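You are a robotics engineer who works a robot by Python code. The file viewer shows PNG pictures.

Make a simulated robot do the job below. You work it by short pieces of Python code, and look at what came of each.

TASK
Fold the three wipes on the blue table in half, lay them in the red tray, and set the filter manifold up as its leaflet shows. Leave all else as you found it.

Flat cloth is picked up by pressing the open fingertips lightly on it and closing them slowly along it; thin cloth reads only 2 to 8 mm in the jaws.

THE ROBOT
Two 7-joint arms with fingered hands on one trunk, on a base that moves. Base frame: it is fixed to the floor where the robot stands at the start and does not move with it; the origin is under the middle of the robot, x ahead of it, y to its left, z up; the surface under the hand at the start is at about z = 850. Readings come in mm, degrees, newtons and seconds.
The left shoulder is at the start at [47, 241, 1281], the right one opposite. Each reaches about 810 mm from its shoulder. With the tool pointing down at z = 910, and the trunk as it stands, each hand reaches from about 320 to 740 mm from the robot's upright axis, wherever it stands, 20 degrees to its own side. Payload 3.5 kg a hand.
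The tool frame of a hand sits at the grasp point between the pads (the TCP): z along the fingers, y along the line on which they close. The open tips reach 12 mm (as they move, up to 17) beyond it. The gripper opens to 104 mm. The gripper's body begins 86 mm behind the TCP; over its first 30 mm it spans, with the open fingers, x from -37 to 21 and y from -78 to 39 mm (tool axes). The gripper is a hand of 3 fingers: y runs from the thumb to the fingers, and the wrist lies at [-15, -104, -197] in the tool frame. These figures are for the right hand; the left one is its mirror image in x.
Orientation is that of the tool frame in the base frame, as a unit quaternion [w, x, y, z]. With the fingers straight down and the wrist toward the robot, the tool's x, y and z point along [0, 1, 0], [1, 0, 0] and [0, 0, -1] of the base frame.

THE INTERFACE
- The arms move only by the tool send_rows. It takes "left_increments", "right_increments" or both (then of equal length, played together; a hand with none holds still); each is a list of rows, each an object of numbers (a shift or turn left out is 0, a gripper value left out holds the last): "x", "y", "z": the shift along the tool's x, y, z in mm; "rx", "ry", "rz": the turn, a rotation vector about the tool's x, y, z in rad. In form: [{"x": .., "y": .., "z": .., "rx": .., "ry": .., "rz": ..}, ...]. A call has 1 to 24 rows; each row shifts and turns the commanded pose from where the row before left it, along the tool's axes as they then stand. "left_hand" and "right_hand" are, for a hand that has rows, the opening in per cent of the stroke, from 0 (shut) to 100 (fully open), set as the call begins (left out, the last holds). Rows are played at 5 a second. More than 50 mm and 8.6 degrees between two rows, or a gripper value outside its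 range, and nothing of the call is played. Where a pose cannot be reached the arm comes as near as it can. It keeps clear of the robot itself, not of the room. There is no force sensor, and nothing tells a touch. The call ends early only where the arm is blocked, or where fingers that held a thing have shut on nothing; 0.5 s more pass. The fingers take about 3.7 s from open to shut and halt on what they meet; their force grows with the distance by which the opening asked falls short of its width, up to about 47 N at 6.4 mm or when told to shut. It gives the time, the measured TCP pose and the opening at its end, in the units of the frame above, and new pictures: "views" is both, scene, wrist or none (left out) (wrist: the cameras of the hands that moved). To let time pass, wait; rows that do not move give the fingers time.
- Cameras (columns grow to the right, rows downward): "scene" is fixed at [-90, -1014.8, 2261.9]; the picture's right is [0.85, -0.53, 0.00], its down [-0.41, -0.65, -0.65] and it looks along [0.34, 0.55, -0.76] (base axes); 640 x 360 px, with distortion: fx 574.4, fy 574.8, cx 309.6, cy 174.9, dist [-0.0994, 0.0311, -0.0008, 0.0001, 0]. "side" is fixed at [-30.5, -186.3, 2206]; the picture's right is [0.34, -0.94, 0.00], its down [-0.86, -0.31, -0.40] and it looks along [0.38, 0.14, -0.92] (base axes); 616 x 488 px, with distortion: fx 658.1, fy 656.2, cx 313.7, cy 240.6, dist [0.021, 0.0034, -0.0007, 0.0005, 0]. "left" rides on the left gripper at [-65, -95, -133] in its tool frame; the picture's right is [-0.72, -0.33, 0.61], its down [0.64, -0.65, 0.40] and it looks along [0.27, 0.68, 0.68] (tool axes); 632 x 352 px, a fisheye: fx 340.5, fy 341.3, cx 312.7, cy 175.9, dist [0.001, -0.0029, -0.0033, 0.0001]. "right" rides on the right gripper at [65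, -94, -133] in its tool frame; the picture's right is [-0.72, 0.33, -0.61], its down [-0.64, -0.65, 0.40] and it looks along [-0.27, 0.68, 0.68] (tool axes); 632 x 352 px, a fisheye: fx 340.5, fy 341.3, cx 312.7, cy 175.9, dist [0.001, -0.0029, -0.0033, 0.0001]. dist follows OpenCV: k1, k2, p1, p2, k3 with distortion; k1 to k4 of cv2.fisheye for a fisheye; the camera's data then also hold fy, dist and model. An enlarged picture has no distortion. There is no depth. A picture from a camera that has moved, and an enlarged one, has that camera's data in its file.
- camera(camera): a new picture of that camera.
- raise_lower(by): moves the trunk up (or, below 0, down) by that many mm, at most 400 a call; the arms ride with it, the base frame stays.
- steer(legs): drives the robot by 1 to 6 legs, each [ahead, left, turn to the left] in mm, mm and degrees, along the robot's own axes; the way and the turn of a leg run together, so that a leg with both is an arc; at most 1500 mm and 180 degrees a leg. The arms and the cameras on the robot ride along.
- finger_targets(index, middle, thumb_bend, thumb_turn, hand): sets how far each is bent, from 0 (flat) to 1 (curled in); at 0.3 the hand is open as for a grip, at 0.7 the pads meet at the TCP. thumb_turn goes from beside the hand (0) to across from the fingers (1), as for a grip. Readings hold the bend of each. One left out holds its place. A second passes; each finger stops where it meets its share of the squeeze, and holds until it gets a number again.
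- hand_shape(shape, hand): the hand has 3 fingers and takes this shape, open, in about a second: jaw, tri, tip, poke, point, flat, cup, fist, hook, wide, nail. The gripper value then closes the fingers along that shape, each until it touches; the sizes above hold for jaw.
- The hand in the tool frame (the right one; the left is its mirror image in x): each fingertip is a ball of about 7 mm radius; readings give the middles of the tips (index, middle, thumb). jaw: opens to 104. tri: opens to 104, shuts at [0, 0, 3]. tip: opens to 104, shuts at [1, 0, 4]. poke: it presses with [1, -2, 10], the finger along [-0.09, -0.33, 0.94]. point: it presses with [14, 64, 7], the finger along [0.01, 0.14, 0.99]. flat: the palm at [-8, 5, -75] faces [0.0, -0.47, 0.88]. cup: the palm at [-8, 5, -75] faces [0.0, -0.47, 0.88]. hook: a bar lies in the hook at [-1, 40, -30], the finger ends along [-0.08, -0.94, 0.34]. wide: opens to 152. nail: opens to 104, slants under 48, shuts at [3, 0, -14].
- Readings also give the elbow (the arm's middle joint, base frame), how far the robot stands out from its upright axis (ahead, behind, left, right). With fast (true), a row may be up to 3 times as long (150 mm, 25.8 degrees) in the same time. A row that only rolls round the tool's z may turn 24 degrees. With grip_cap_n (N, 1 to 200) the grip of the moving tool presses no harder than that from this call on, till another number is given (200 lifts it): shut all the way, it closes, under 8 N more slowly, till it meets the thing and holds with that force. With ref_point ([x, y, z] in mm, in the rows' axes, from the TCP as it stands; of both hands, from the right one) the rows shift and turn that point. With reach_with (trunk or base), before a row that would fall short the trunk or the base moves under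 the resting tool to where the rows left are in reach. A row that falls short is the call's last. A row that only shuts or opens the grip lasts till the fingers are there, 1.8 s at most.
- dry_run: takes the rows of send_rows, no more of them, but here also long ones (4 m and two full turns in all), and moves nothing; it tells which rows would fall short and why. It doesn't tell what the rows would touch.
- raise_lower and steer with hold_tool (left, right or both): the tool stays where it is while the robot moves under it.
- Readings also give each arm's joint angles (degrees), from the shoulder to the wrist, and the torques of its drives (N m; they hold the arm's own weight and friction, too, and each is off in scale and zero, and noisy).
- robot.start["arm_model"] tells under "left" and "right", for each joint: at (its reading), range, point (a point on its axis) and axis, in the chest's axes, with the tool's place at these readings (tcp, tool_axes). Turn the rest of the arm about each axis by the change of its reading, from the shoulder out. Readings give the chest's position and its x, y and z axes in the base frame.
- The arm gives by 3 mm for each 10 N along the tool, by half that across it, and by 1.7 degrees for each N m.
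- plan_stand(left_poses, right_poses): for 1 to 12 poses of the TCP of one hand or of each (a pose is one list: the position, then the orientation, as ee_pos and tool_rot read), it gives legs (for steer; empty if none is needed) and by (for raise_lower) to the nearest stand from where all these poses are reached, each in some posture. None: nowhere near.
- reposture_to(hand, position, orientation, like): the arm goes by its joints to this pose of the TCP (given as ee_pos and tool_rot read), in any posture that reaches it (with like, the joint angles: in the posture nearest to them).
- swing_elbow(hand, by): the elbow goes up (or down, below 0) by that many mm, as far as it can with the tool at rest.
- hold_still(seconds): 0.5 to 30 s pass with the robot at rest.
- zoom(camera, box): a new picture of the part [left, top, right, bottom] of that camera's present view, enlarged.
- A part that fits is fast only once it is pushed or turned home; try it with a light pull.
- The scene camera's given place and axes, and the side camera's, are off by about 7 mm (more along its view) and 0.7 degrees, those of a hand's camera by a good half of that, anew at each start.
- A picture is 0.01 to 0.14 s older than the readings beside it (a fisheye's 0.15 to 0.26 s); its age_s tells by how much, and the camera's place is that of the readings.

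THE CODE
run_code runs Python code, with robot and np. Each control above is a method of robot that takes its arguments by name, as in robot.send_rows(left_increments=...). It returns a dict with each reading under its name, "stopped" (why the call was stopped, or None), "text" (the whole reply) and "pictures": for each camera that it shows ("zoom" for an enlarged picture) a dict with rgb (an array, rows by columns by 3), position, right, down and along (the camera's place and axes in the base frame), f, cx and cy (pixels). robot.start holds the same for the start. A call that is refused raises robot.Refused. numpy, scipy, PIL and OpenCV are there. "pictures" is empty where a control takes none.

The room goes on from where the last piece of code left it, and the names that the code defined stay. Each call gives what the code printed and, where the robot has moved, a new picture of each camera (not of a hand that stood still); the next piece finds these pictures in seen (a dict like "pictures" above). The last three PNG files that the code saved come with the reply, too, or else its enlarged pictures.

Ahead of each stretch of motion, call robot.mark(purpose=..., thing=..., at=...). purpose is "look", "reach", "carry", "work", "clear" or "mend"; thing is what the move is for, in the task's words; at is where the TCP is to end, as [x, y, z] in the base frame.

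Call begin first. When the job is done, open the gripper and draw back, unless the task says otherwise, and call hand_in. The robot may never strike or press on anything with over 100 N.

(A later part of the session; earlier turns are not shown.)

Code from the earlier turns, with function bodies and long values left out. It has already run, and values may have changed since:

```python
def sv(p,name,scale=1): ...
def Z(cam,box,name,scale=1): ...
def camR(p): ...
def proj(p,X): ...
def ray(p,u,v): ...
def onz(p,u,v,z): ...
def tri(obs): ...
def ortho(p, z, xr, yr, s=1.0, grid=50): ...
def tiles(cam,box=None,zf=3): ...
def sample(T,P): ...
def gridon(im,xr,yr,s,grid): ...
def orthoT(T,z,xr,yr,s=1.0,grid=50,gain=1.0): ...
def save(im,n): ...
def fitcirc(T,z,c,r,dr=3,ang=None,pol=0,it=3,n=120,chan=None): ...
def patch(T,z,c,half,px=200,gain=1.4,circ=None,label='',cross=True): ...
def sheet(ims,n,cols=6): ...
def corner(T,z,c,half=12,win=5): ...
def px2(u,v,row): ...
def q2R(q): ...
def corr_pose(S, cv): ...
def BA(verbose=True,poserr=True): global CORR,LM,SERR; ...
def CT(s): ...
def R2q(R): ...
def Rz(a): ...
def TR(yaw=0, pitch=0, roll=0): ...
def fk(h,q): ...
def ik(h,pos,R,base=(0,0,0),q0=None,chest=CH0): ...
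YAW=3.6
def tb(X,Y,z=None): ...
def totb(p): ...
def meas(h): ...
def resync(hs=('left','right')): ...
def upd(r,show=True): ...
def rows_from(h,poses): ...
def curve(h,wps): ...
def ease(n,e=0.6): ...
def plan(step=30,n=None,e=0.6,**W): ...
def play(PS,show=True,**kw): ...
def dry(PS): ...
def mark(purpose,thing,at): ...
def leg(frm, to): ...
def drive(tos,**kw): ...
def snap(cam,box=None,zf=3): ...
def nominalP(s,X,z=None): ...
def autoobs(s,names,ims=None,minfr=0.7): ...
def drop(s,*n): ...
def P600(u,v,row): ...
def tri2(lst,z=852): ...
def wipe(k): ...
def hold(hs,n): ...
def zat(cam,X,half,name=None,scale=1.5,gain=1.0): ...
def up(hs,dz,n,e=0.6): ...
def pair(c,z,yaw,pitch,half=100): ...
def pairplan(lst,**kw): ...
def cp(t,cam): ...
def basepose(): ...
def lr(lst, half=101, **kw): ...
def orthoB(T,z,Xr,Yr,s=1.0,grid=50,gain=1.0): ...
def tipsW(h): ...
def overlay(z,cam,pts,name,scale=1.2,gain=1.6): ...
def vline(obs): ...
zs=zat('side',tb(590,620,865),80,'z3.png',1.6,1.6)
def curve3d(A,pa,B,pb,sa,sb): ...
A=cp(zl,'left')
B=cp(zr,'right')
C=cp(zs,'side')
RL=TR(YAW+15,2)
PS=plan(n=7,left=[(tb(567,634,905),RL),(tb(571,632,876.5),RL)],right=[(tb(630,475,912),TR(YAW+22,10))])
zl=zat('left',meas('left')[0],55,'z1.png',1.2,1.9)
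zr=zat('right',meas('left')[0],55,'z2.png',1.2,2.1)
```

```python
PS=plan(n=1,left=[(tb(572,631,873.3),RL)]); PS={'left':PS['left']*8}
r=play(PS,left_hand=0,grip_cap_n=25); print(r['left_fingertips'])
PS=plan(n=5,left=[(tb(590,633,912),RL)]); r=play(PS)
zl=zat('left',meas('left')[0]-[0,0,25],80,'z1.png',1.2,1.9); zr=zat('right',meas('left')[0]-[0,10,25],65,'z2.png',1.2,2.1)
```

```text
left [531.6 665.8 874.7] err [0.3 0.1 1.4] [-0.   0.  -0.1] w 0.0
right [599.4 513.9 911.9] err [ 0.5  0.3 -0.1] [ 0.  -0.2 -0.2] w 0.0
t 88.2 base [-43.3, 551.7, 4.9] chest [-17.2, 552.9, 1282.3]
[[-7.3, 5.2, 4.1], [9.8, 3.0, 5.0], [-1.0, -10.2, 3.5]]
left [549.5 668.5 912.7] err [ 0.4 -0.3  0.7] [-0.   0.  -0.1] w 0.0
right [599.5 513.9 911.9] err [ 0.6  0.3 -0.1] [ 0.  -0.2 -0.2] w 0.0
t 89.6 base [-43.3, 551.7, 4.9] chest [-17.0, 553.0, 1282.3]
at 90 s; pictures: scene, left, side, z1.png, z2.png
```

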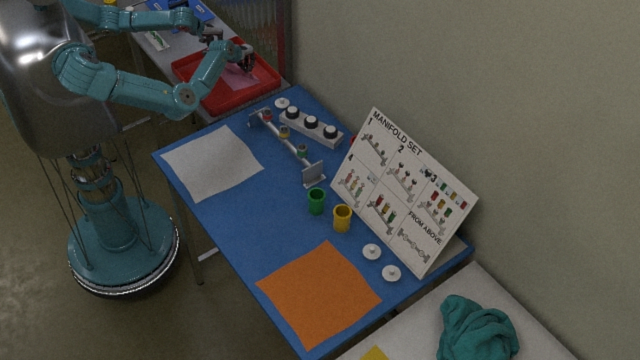

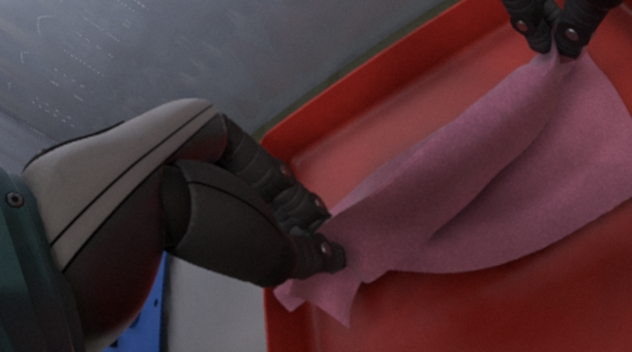

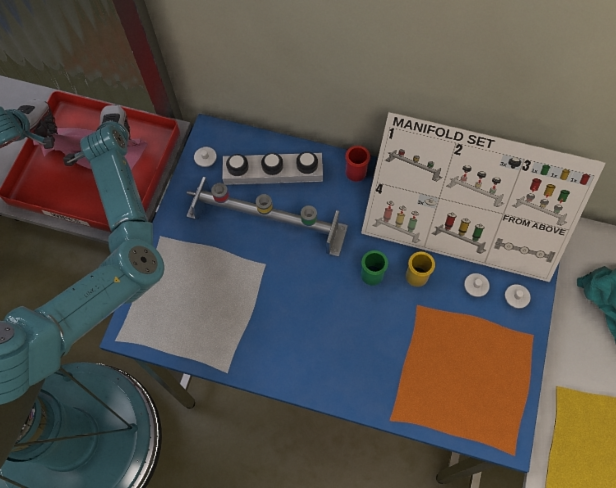

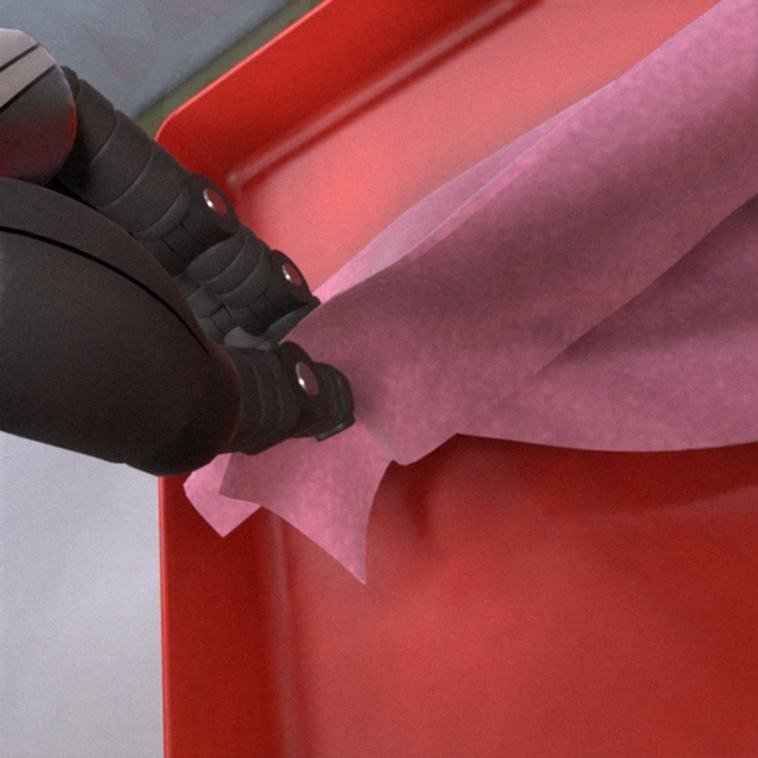

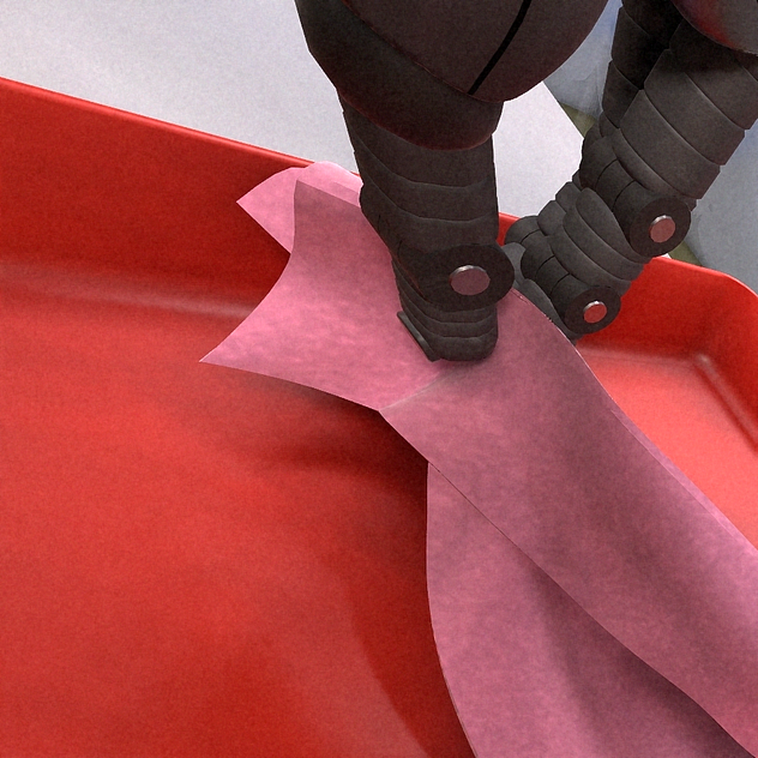

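```python
PS=plan(n=4,left=[(tb(560,640,885),RL)]); r=play(PS,show=False)
r=play(hold(('left',),4),left_hand=35,show=False)
PS=plan(step=12,left=[(tb(552,645,912),RL),(tb(510,640,925),TR(YAW+5,15))]); r=play(PS,show=False)
PS=plan(step=12,right=[(tb(675,462,975),TR(YAW+22,15))]); r=play(PS)
zl=zat('left',tb(600,600,875),95,'z1.png',1.3,1.9); zr=zat('right',tb(600,590,875),95,'z2.png',1.3,2.1); zs=zat('side',tb(610,590,875),100,'z3.png',1.6,1.6);
```

```text
left [469.1 670.8 925.8] err [0.3 0.  0.8] [-0.1 -0.  -0.1] w 38.9
right [645.3 503.9 974.3] err [ 0.6  0.4 -0.7] [-0.2  0.2 -0.1] w 0.0
t 97.2 base [-43.3, 551.7, 4.9] chest [-17.2, 552.9, 1283.2]
at 97 s; pictures: scene, right, left, side, z1.png, z2.png, z3.png
```

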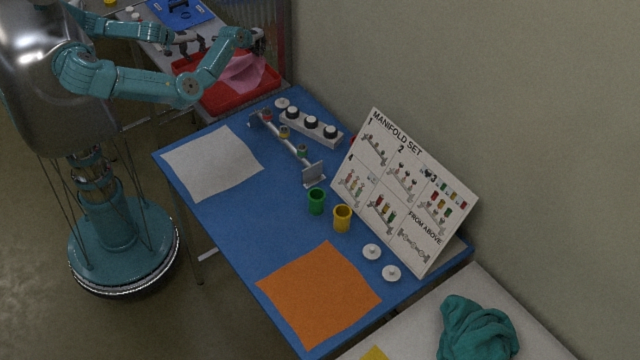

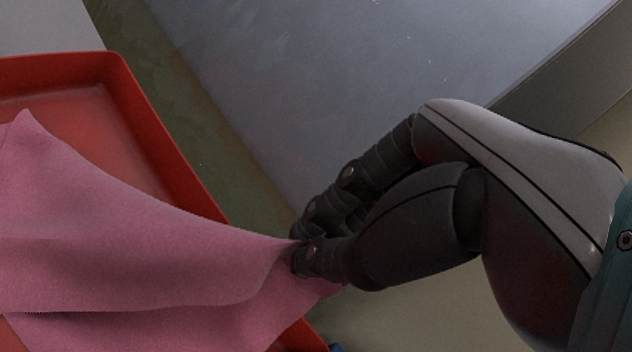

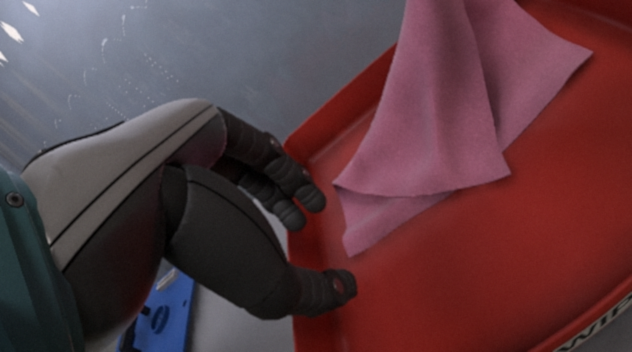

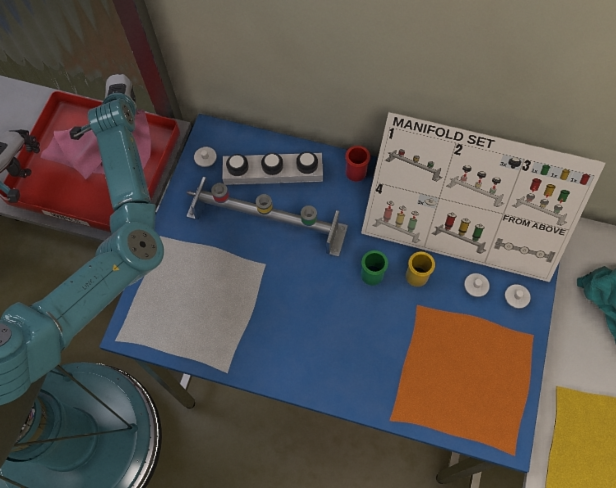

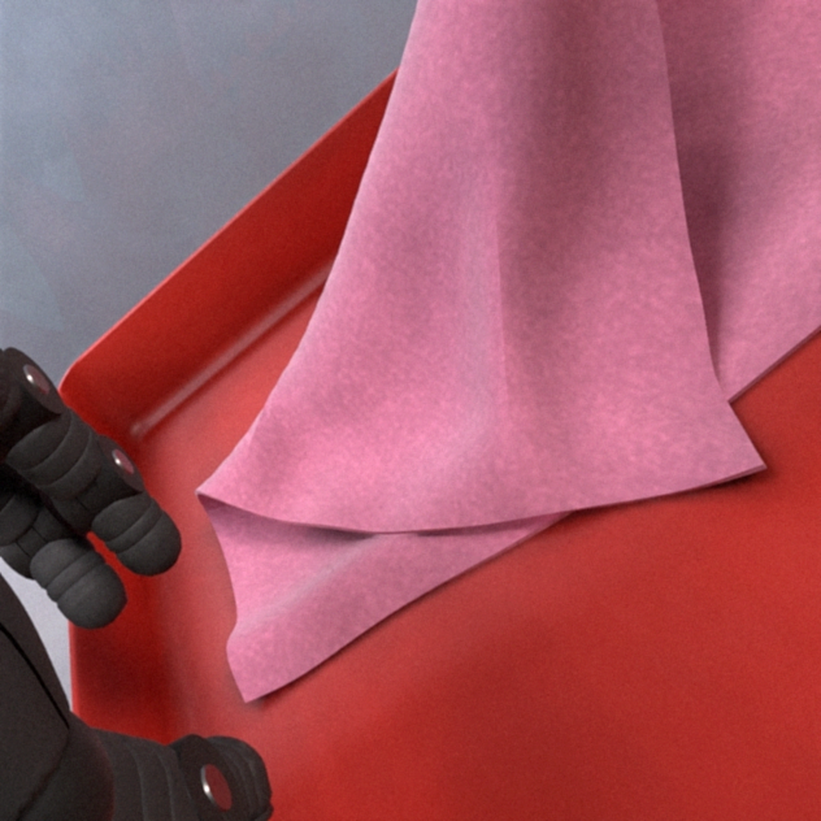

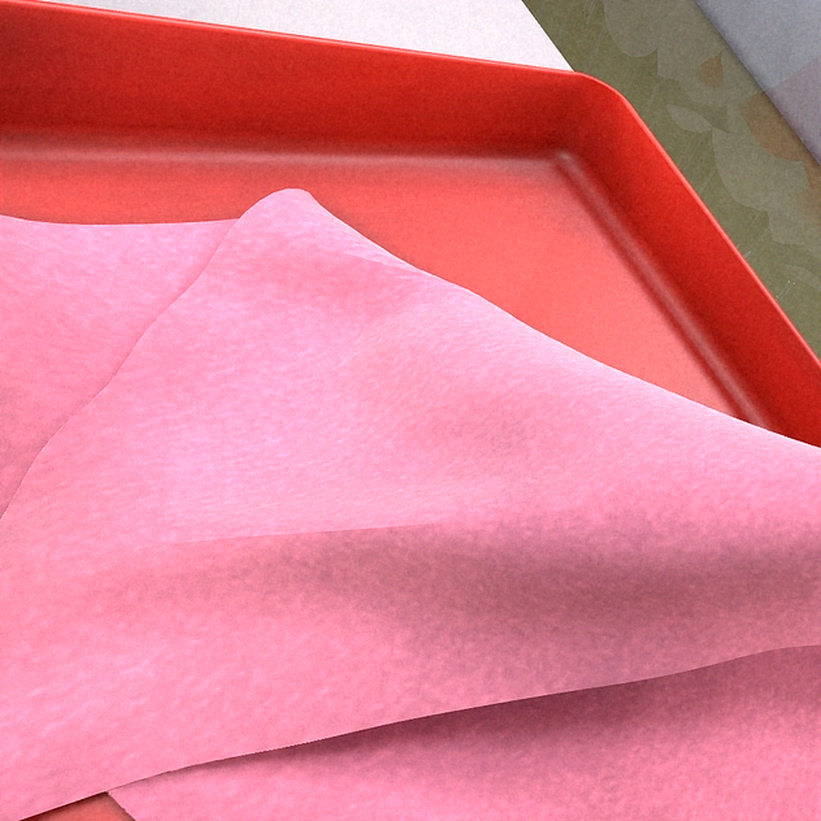

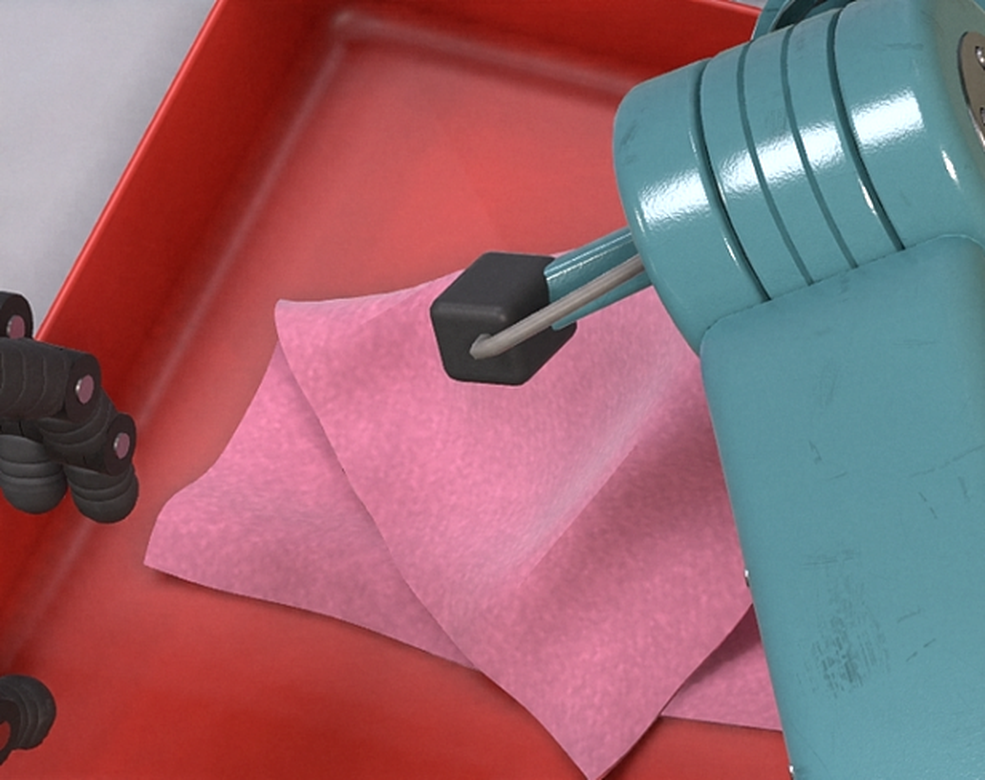

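```python
PS=plan(step=10,right=[(tb(622,468,950),TR(YAW+22,15))]); r=play(PS)
sL=snap('left',box=[250,0,632,352]); sS=snap('side',box=[20,90,180,220],zf=5)
save(np.hstack([orthoB(CT(s),858,(440,730),(400,710),2.2,gain=1.6,grid=20) for s in (sL,sS)]),'o1.png')
zat('scene',tb(580,500,880),110,'z1.png',1.5,1.8);
```

```text
left [469.2 670.9 925.8] err [0.4 0.1 0.8] [-0.1 -0.  -0.1] w 38.9
right [591.9 506.5 949.8] err [ 0.5  0.4 -0.2] [-0.2  0.2 -0.1] w 0.0
t 99.0 base [-43.3, 551.7, 4.9] chest [-17.0, 553.0, 1282.5]
at 99 s; pictures: scene, right, side, o1.png, z1.png
```

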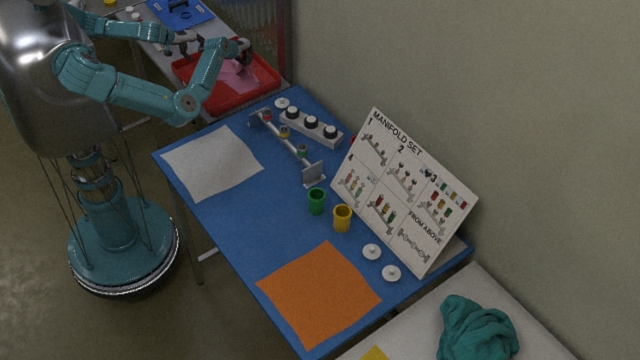

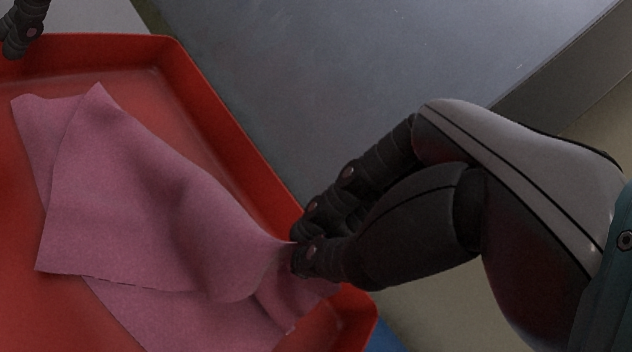

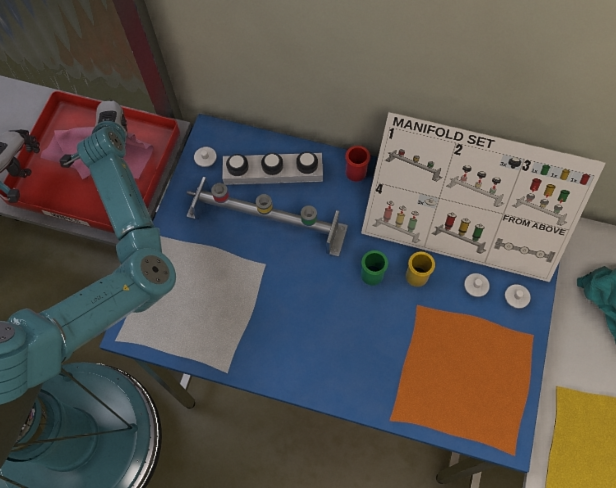

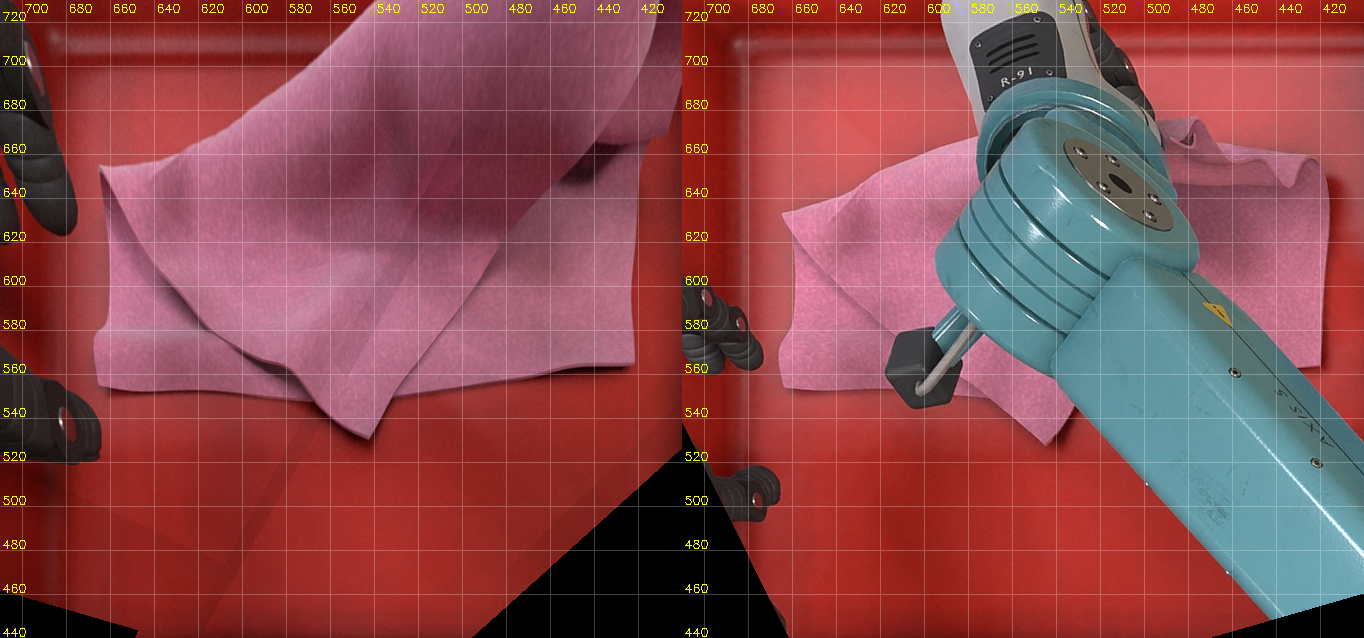

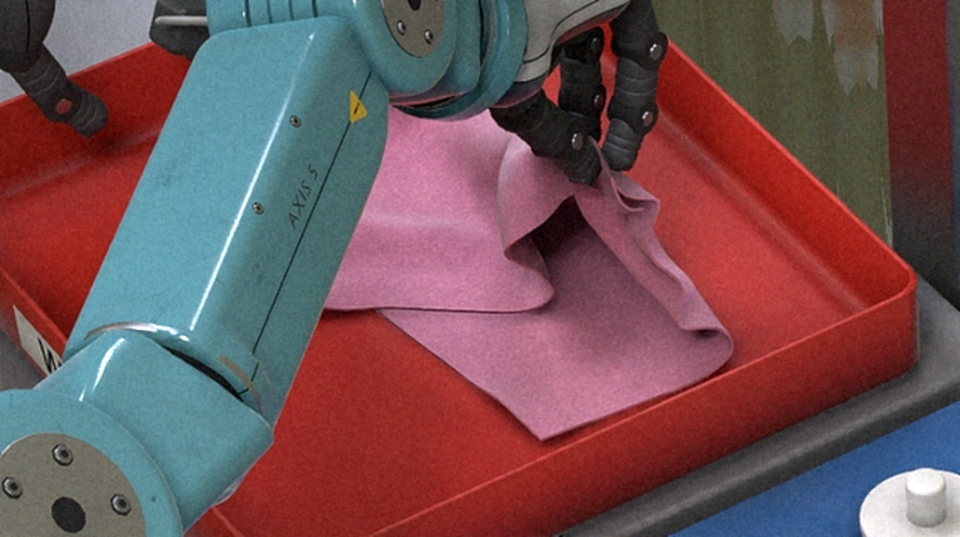

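```python
R10=TR(YAW,10)
mark('mend','pink wipe',tb(574,545,871))
PS=plan(step=12,right=[(tb(640,450,950),TR(YAW+40,15))]); dry(PS); r=play(PS,show=False)
PS=plan(step=12,left=[(tb(560,560,905),R10),(tb(574,545.5,880),R10)]); dry(PS); r=play(PS,left_hand=56)
t=tipsW('left'); print([np.round(np.r_[totb(q),q[2]],1) for q in t])
z=zat('left',t[2]-[0,0,10],50); overlay(z,'left',t+[np.r_[q[:2],857] for q in t],'z1.png')
zat('side',tb(560,520,900),130,'z2.png',1.4,1.4);
```

```text
every row is in reach
right fingertips at the last pose, as now bent (base frame): [[609.0, 497.0, 947.0], [621.0, 483.0, 945.0], [606.0, 483.0, 943.0]]
every row is in reach
left fingertips at the last pose, as now bent (base frame): [[565.0, 576.0, 882.0], [563.0, 593.0, 881.0], [513.0, 579.0, 873.0]]
left [539.2 580.8 880.6] err [0.6 0.3 0.6] [ 0.2 -0.1 -0. ] w 56.4
right [610.5 489.7 949.8] err [ 0.   0.4 -0.2] [-0.  -0.1 -0.1] w 0.0
t 103.9 base [-43.3, 551.7, 4.9] chest [-17.2, 553.0, 1282.7]
[array([610.9, 540.2, 884.2]), array([610.7, 556.4, 883. ]), array([538.5, 545.5, 870.8])]
at 104 s; pictures: scene, right, left, side, z1.png, z2.png
```

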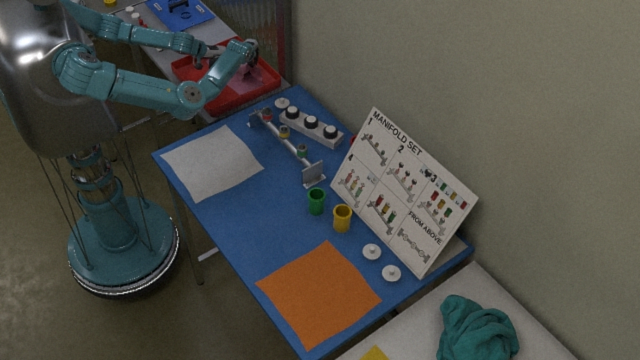

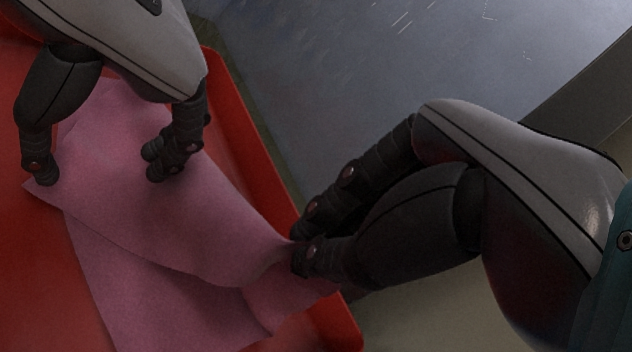

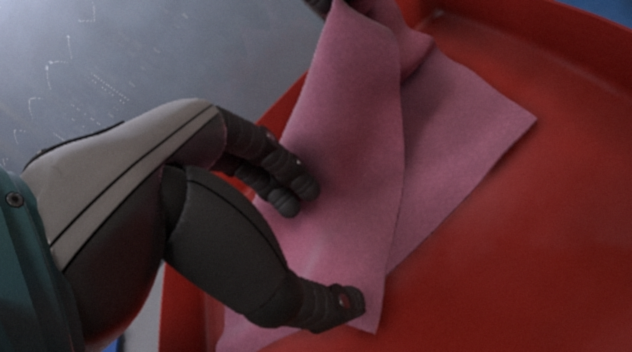

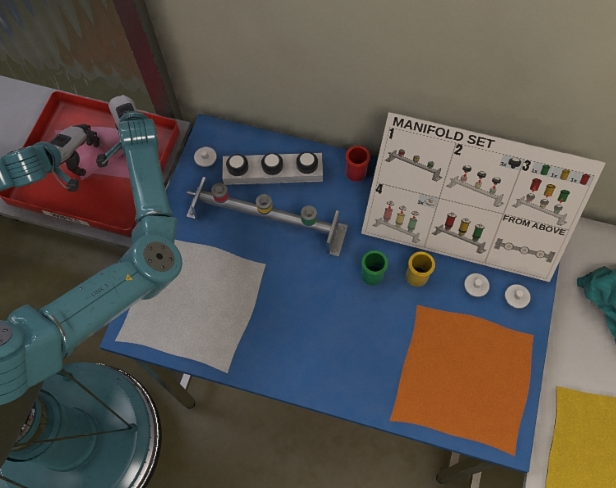

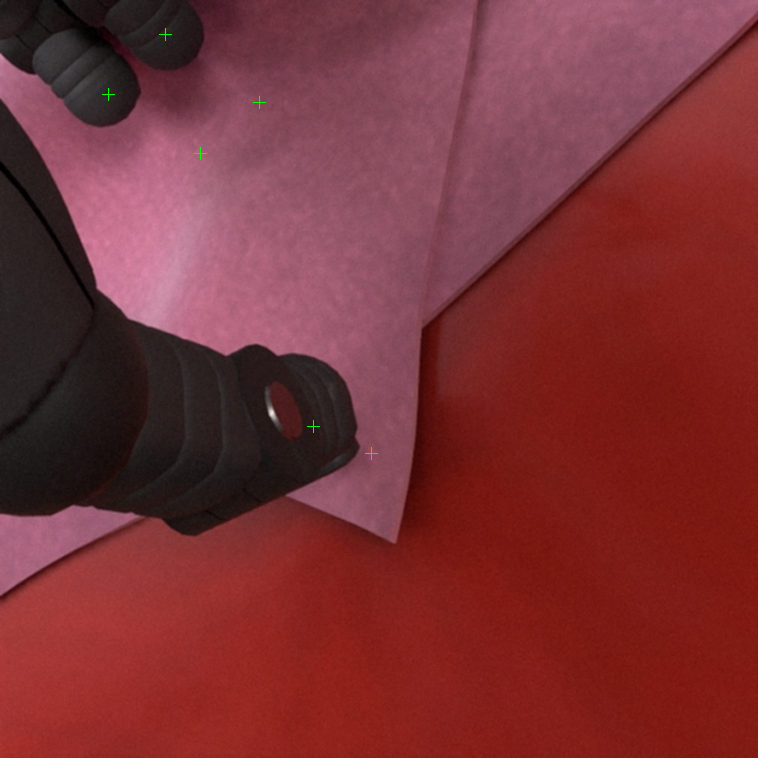

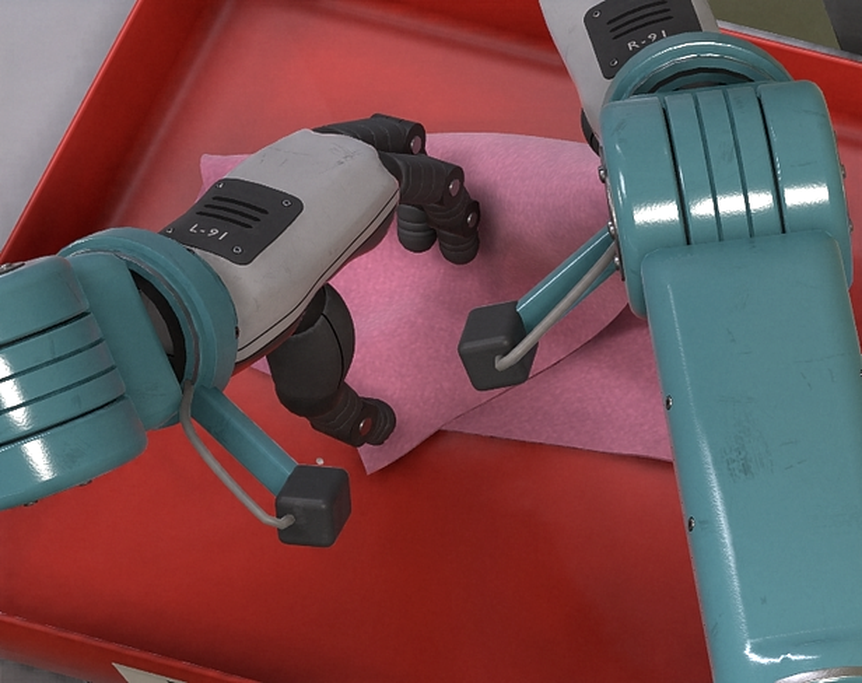

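```python
PS=plan(n=2,left=[(tb(574,546,871.2),R10)]); r=play(PS)
PS=plan(n=7,left=[(tb(526,570,871.2),R10)],right=[(tb(622,462,945),TR(YAW+40,15))]); r=play(PS)
t=tipsW('left'); print([np.round(np.r_[totb(q),q[2]],1) for q in t])
z=zat('left',meas('left')[0]-[0,0,10],75); overlay(z,'left',t+[np.r_[q[:2],857] for q in t],'z1.png')
zat('side',tb(560,540,880),130,'z2.png',1.4,1.4); zat('right',tb(520,560,870),90,'z3.png',1.2,2);
```

```text
left [538.7 581.1 873.3] err [0.1 0.1 2.1] [ 0.2 -0.1 -0. ] w 56.4
right [610.4 489.6 949.9] err [-0.1  0.3 -0.1] [-0.  -0.1 -0.1] w 0.0
t 104.6 base [-43.3, 551.7, 4.9] chest [-17.3, 552.9, 1282.8]
left [489.7 601.9 873.7] err [ 0.5 -0.   2.5] [-0.1  0.  -0.1] w 58.7
right [592.4 500.3 944.8] err [ 0.6  0.2 -0.2] [-0.  -0.1 -0.1] w 0.0
t 106.9 base [-43.3, 551.7, 4.9] chest [-17.2, 552.9, 1282.8]
[array([562.9, 564.3, 877.3]), array([562.6, 580.5, 876. ]), array([490.4, 569.7, 864. ])]
at 107 s; pictures: scene, right, left, side, z1.png, z2.png, z3.png
```

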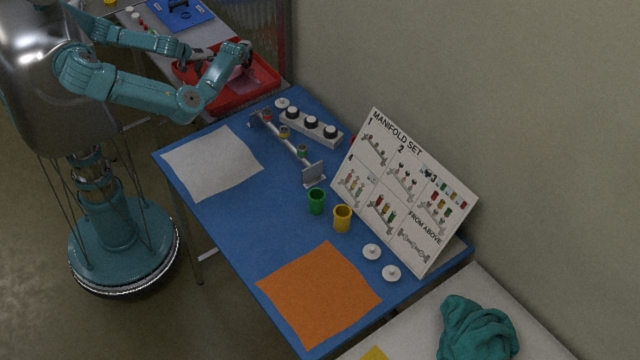

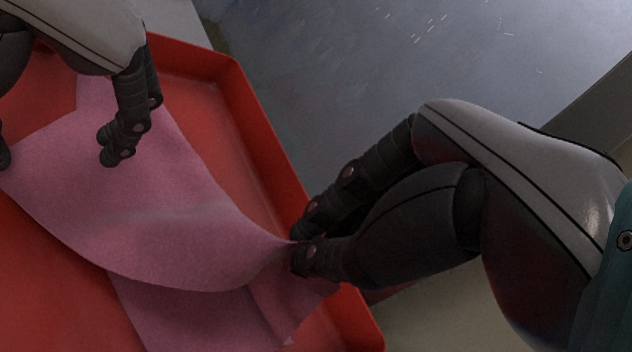

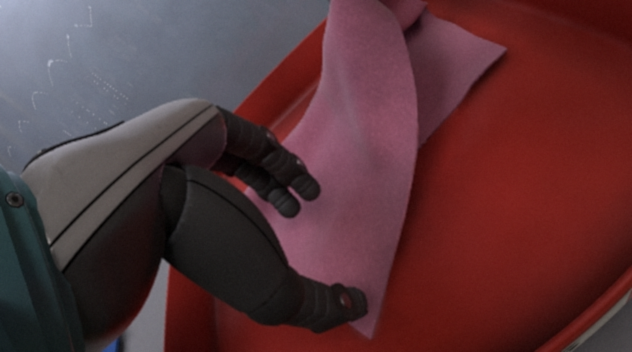

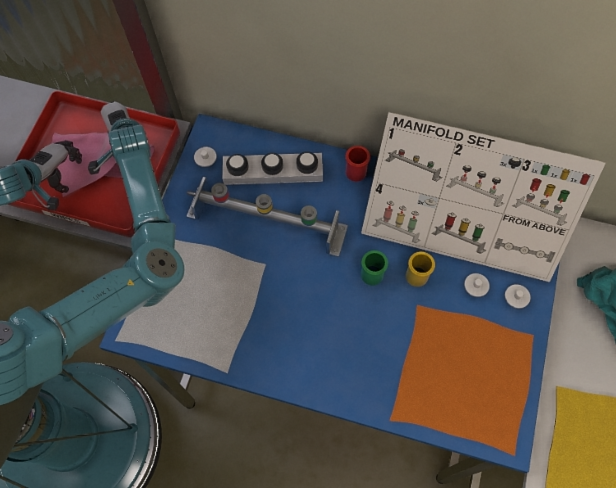

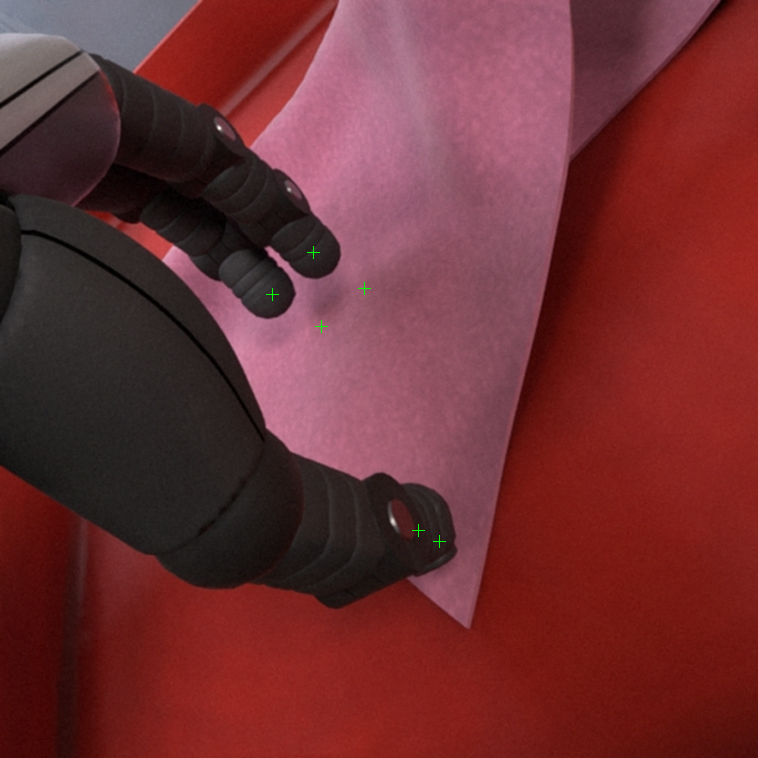

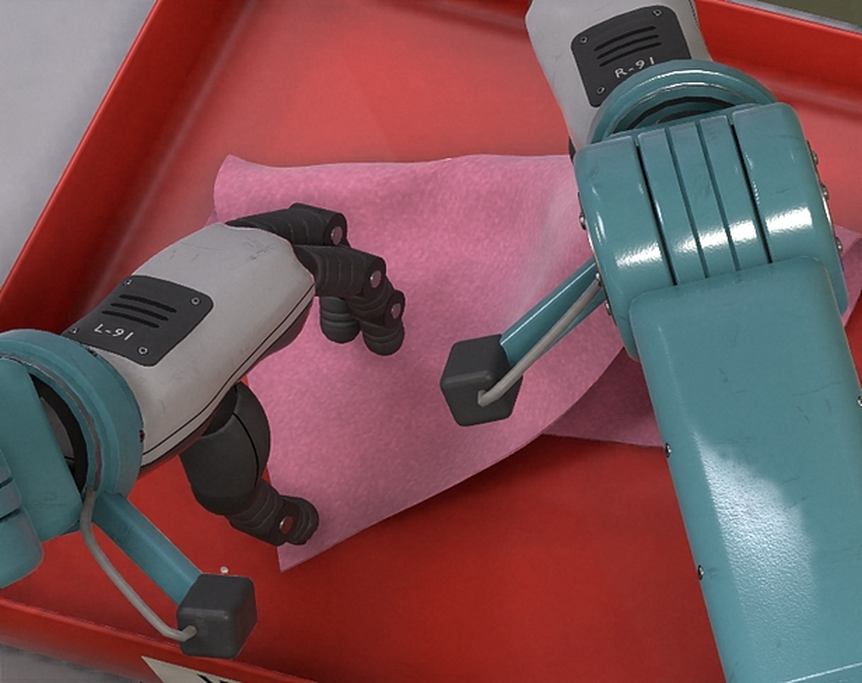

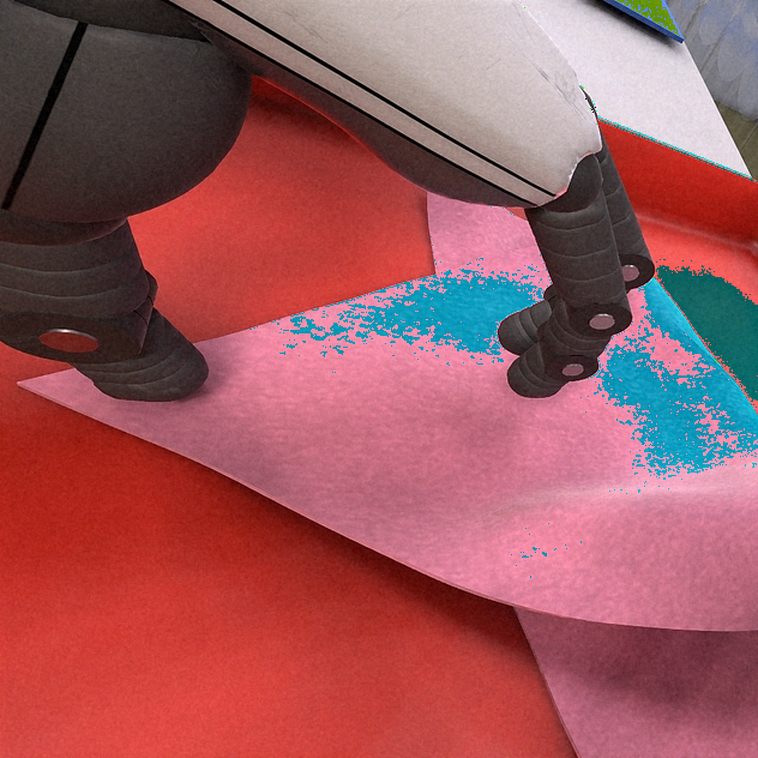

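```python
R2=TR(YAW,1.8)
PS=plan(n=3,left=[(tb(526.5,570,866.6),R2)],right=[(tb(618,464,935),TR(YAW+40,15))]); r=play(PS)
PS=plan(n=9,e=0,left=[(tb(548,570,866.6),R2)]); PS['left']+= [PS['left'][-1]]*2
r=play(PS,left_hand=0,grip_cap_n=25); print(r['left_fingertips'])
PS=plan(n=5,left=[(tb(560,585,910),TR(YAW-5,4))]); r=play(PS)
zat('left',meas('left')[0]-[0,0,25],80,'z1.png',1.2,1.8); zat('side',tb(580,540,880),130,'z2.png',1.4,1.4); zat('right',meas('left')[0]-[0,0,25],70,'z3.png',1.2,1.7);
```

```text
left [489.3 602.2 867.8] err [-0.4  0.3  1.2] [-0.1  0.2  0. ] w 58.7
right [588.2 502.7 935.2] err [0.6 0.8 0.2] [ 0.   0.  -0.1] w 0.0
t 108.0 base [-43.4, 551.7, 4.9] chest [-17.3, 553.0, 1282.8]
left [511.7 603.2 868.9] err [ 0.6 -0.1  2.3] [-0.2  0.  -0.1] w 0.0
right [588.1 502.4 935.1] err [0.5 0.5 0.1] [-0.  -0.1 -0.1] w 0.0
t 110.7 base [-43.3, 551.7, 4.9] chest [-17.4, 552.9, 1282.8]
[[-6.3, 3.0, 4.1], [10.6, 1.9, 4.6], [-0.1, -10.1, 4.4]]
left [522.3 619.5 910.8] err [0.1 0.5 0.8] [-0.2  0.  -0.2] w 0.0
right [588.3 502.4 935. ] err [0.7 0.5 0. ] [-0.  -0.1 -0.1] w 0.0
t 112.7 base [-43.3, 551.7, 4.9] chest [-17.1, 553.0, 1282.8]
at 113 s; pictures: scene, right, left, side, z1.png, z2.png, z3.png
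```

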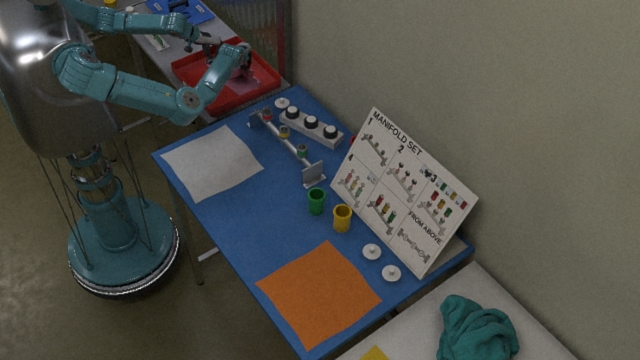

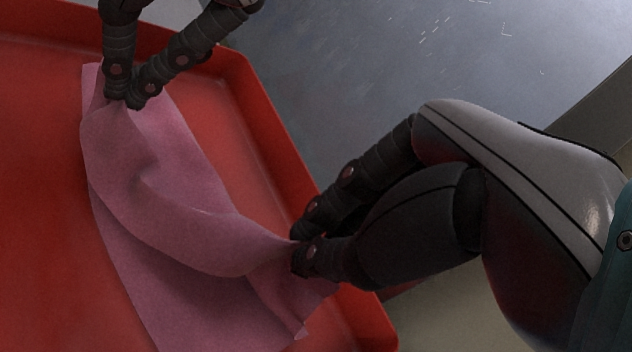

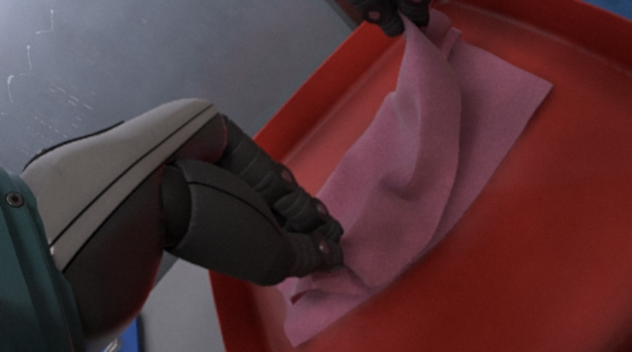

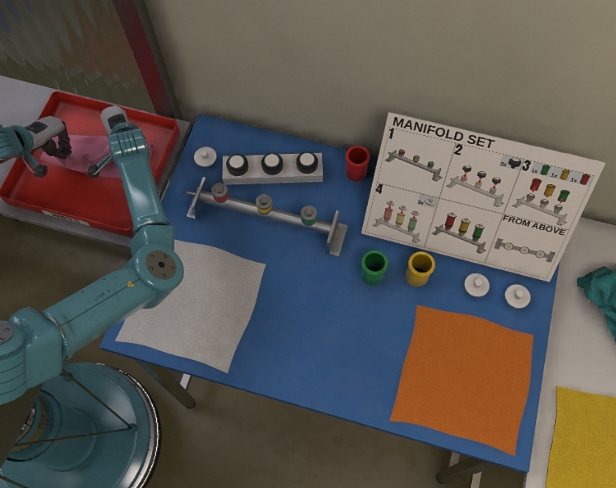

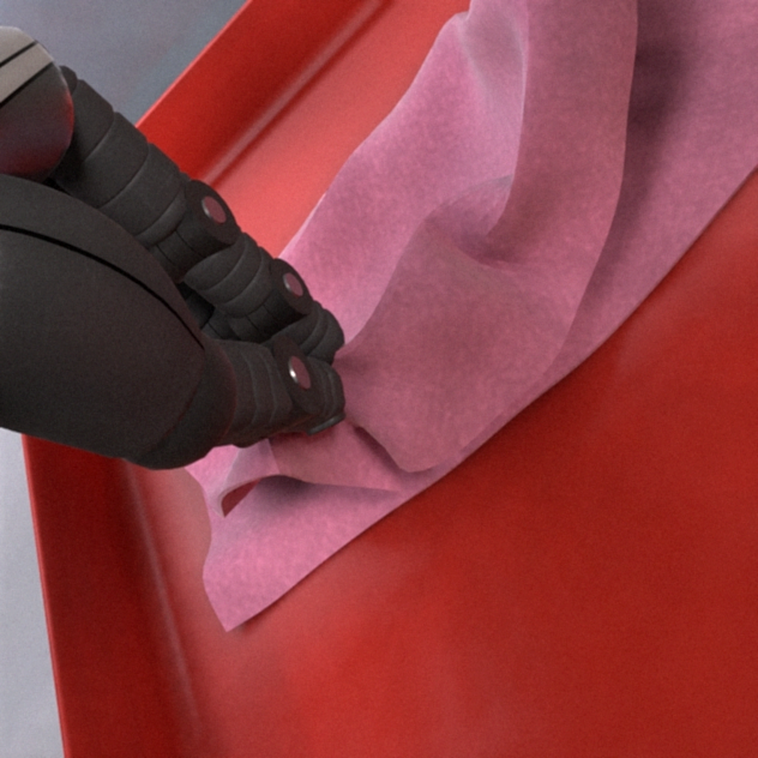

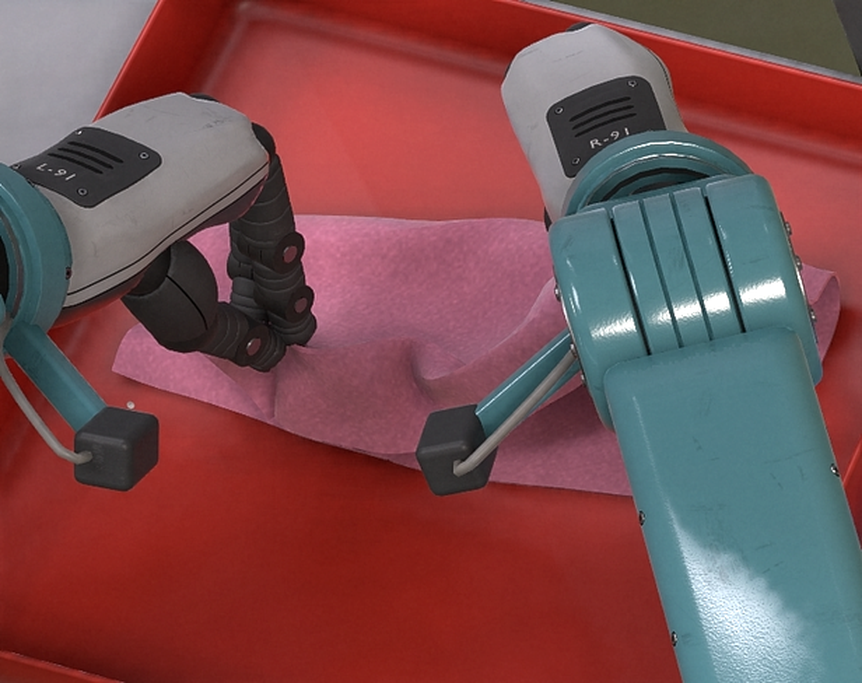

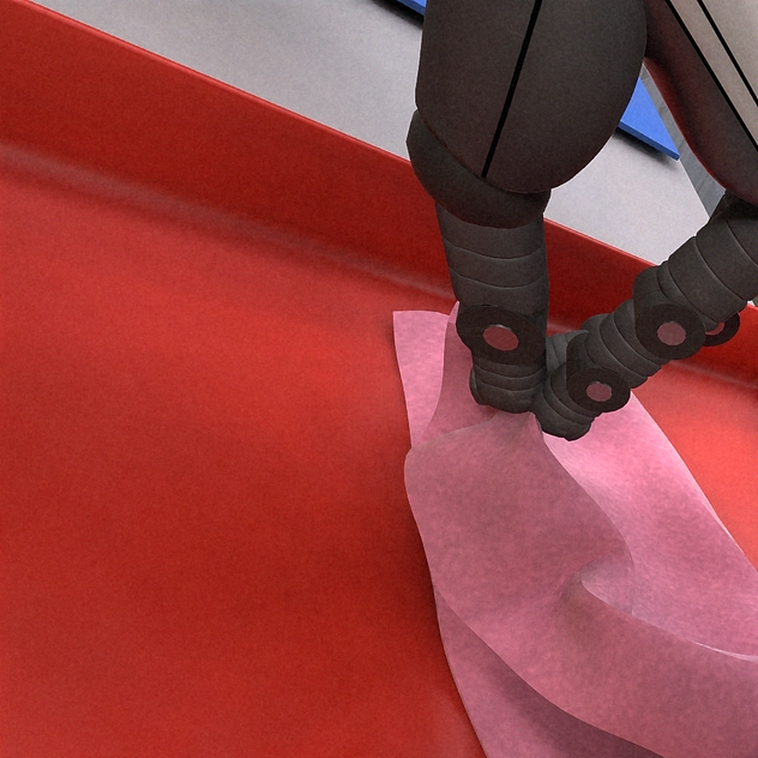

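```python
mark('mend','pink wipe',tb(692,446,940))
PS=plan(step=12,left=[(tb(605,608,960),TR(YAW-15,8)),(tb(680,620,975),TR(YAW-25,14)),(tb(692,620,930),TR(YAW-25,17))],
 right=[(tb(645,452,962),TR(YAW+22,15)),(tb(684,447,975),TR(YAW+6,16)),(tb(692,447,938),TR(YAW+6,18))])
print(max(float(np.linalg.norm(a[0]-b[0])) for a,b in zip(PS['left'],PS['right'])))
dry(PS); r=play(PS)
zat('left',tb(640,600,870),100,'z1.png',1.2,1.7); zat('side',tb(630,540,880),150,'z2.png',1.4,1.4); zat('scene',tb(640,460,890),90,'z3.png',1.5,1.8);
```

```text
173.5293840065075
every row is in reach
left fingertips at the last pose, as now bent (base frame): [[652.0, 656.0, 927.0], [658.0, 672.0, 927.0], [646.0, 665.0, 924.0]]
right fingertips at the last pose, as now bent (base frame): [[666.0, 497.0, 935.0], [668.0, 479.0, 933.0], [657.0, 488.0, 931.0]]
left [652.2 662.2 930.5] err [ 0.5 -0.   0.5] [-0.3 -0.  -0.1] w 0.0
right [662.8 490.1 937.2] err [ 0.2  0.5 -0.8] [ 0.1 -0.  -0.2] w 0.0
t 117.0 base [-43.3, 551.7, 4.9] chest [-16.9, 553.0, 1282.2]
at 117 s; pictures: scene, right, left, side, z1.png, z2.png, z3.png
```

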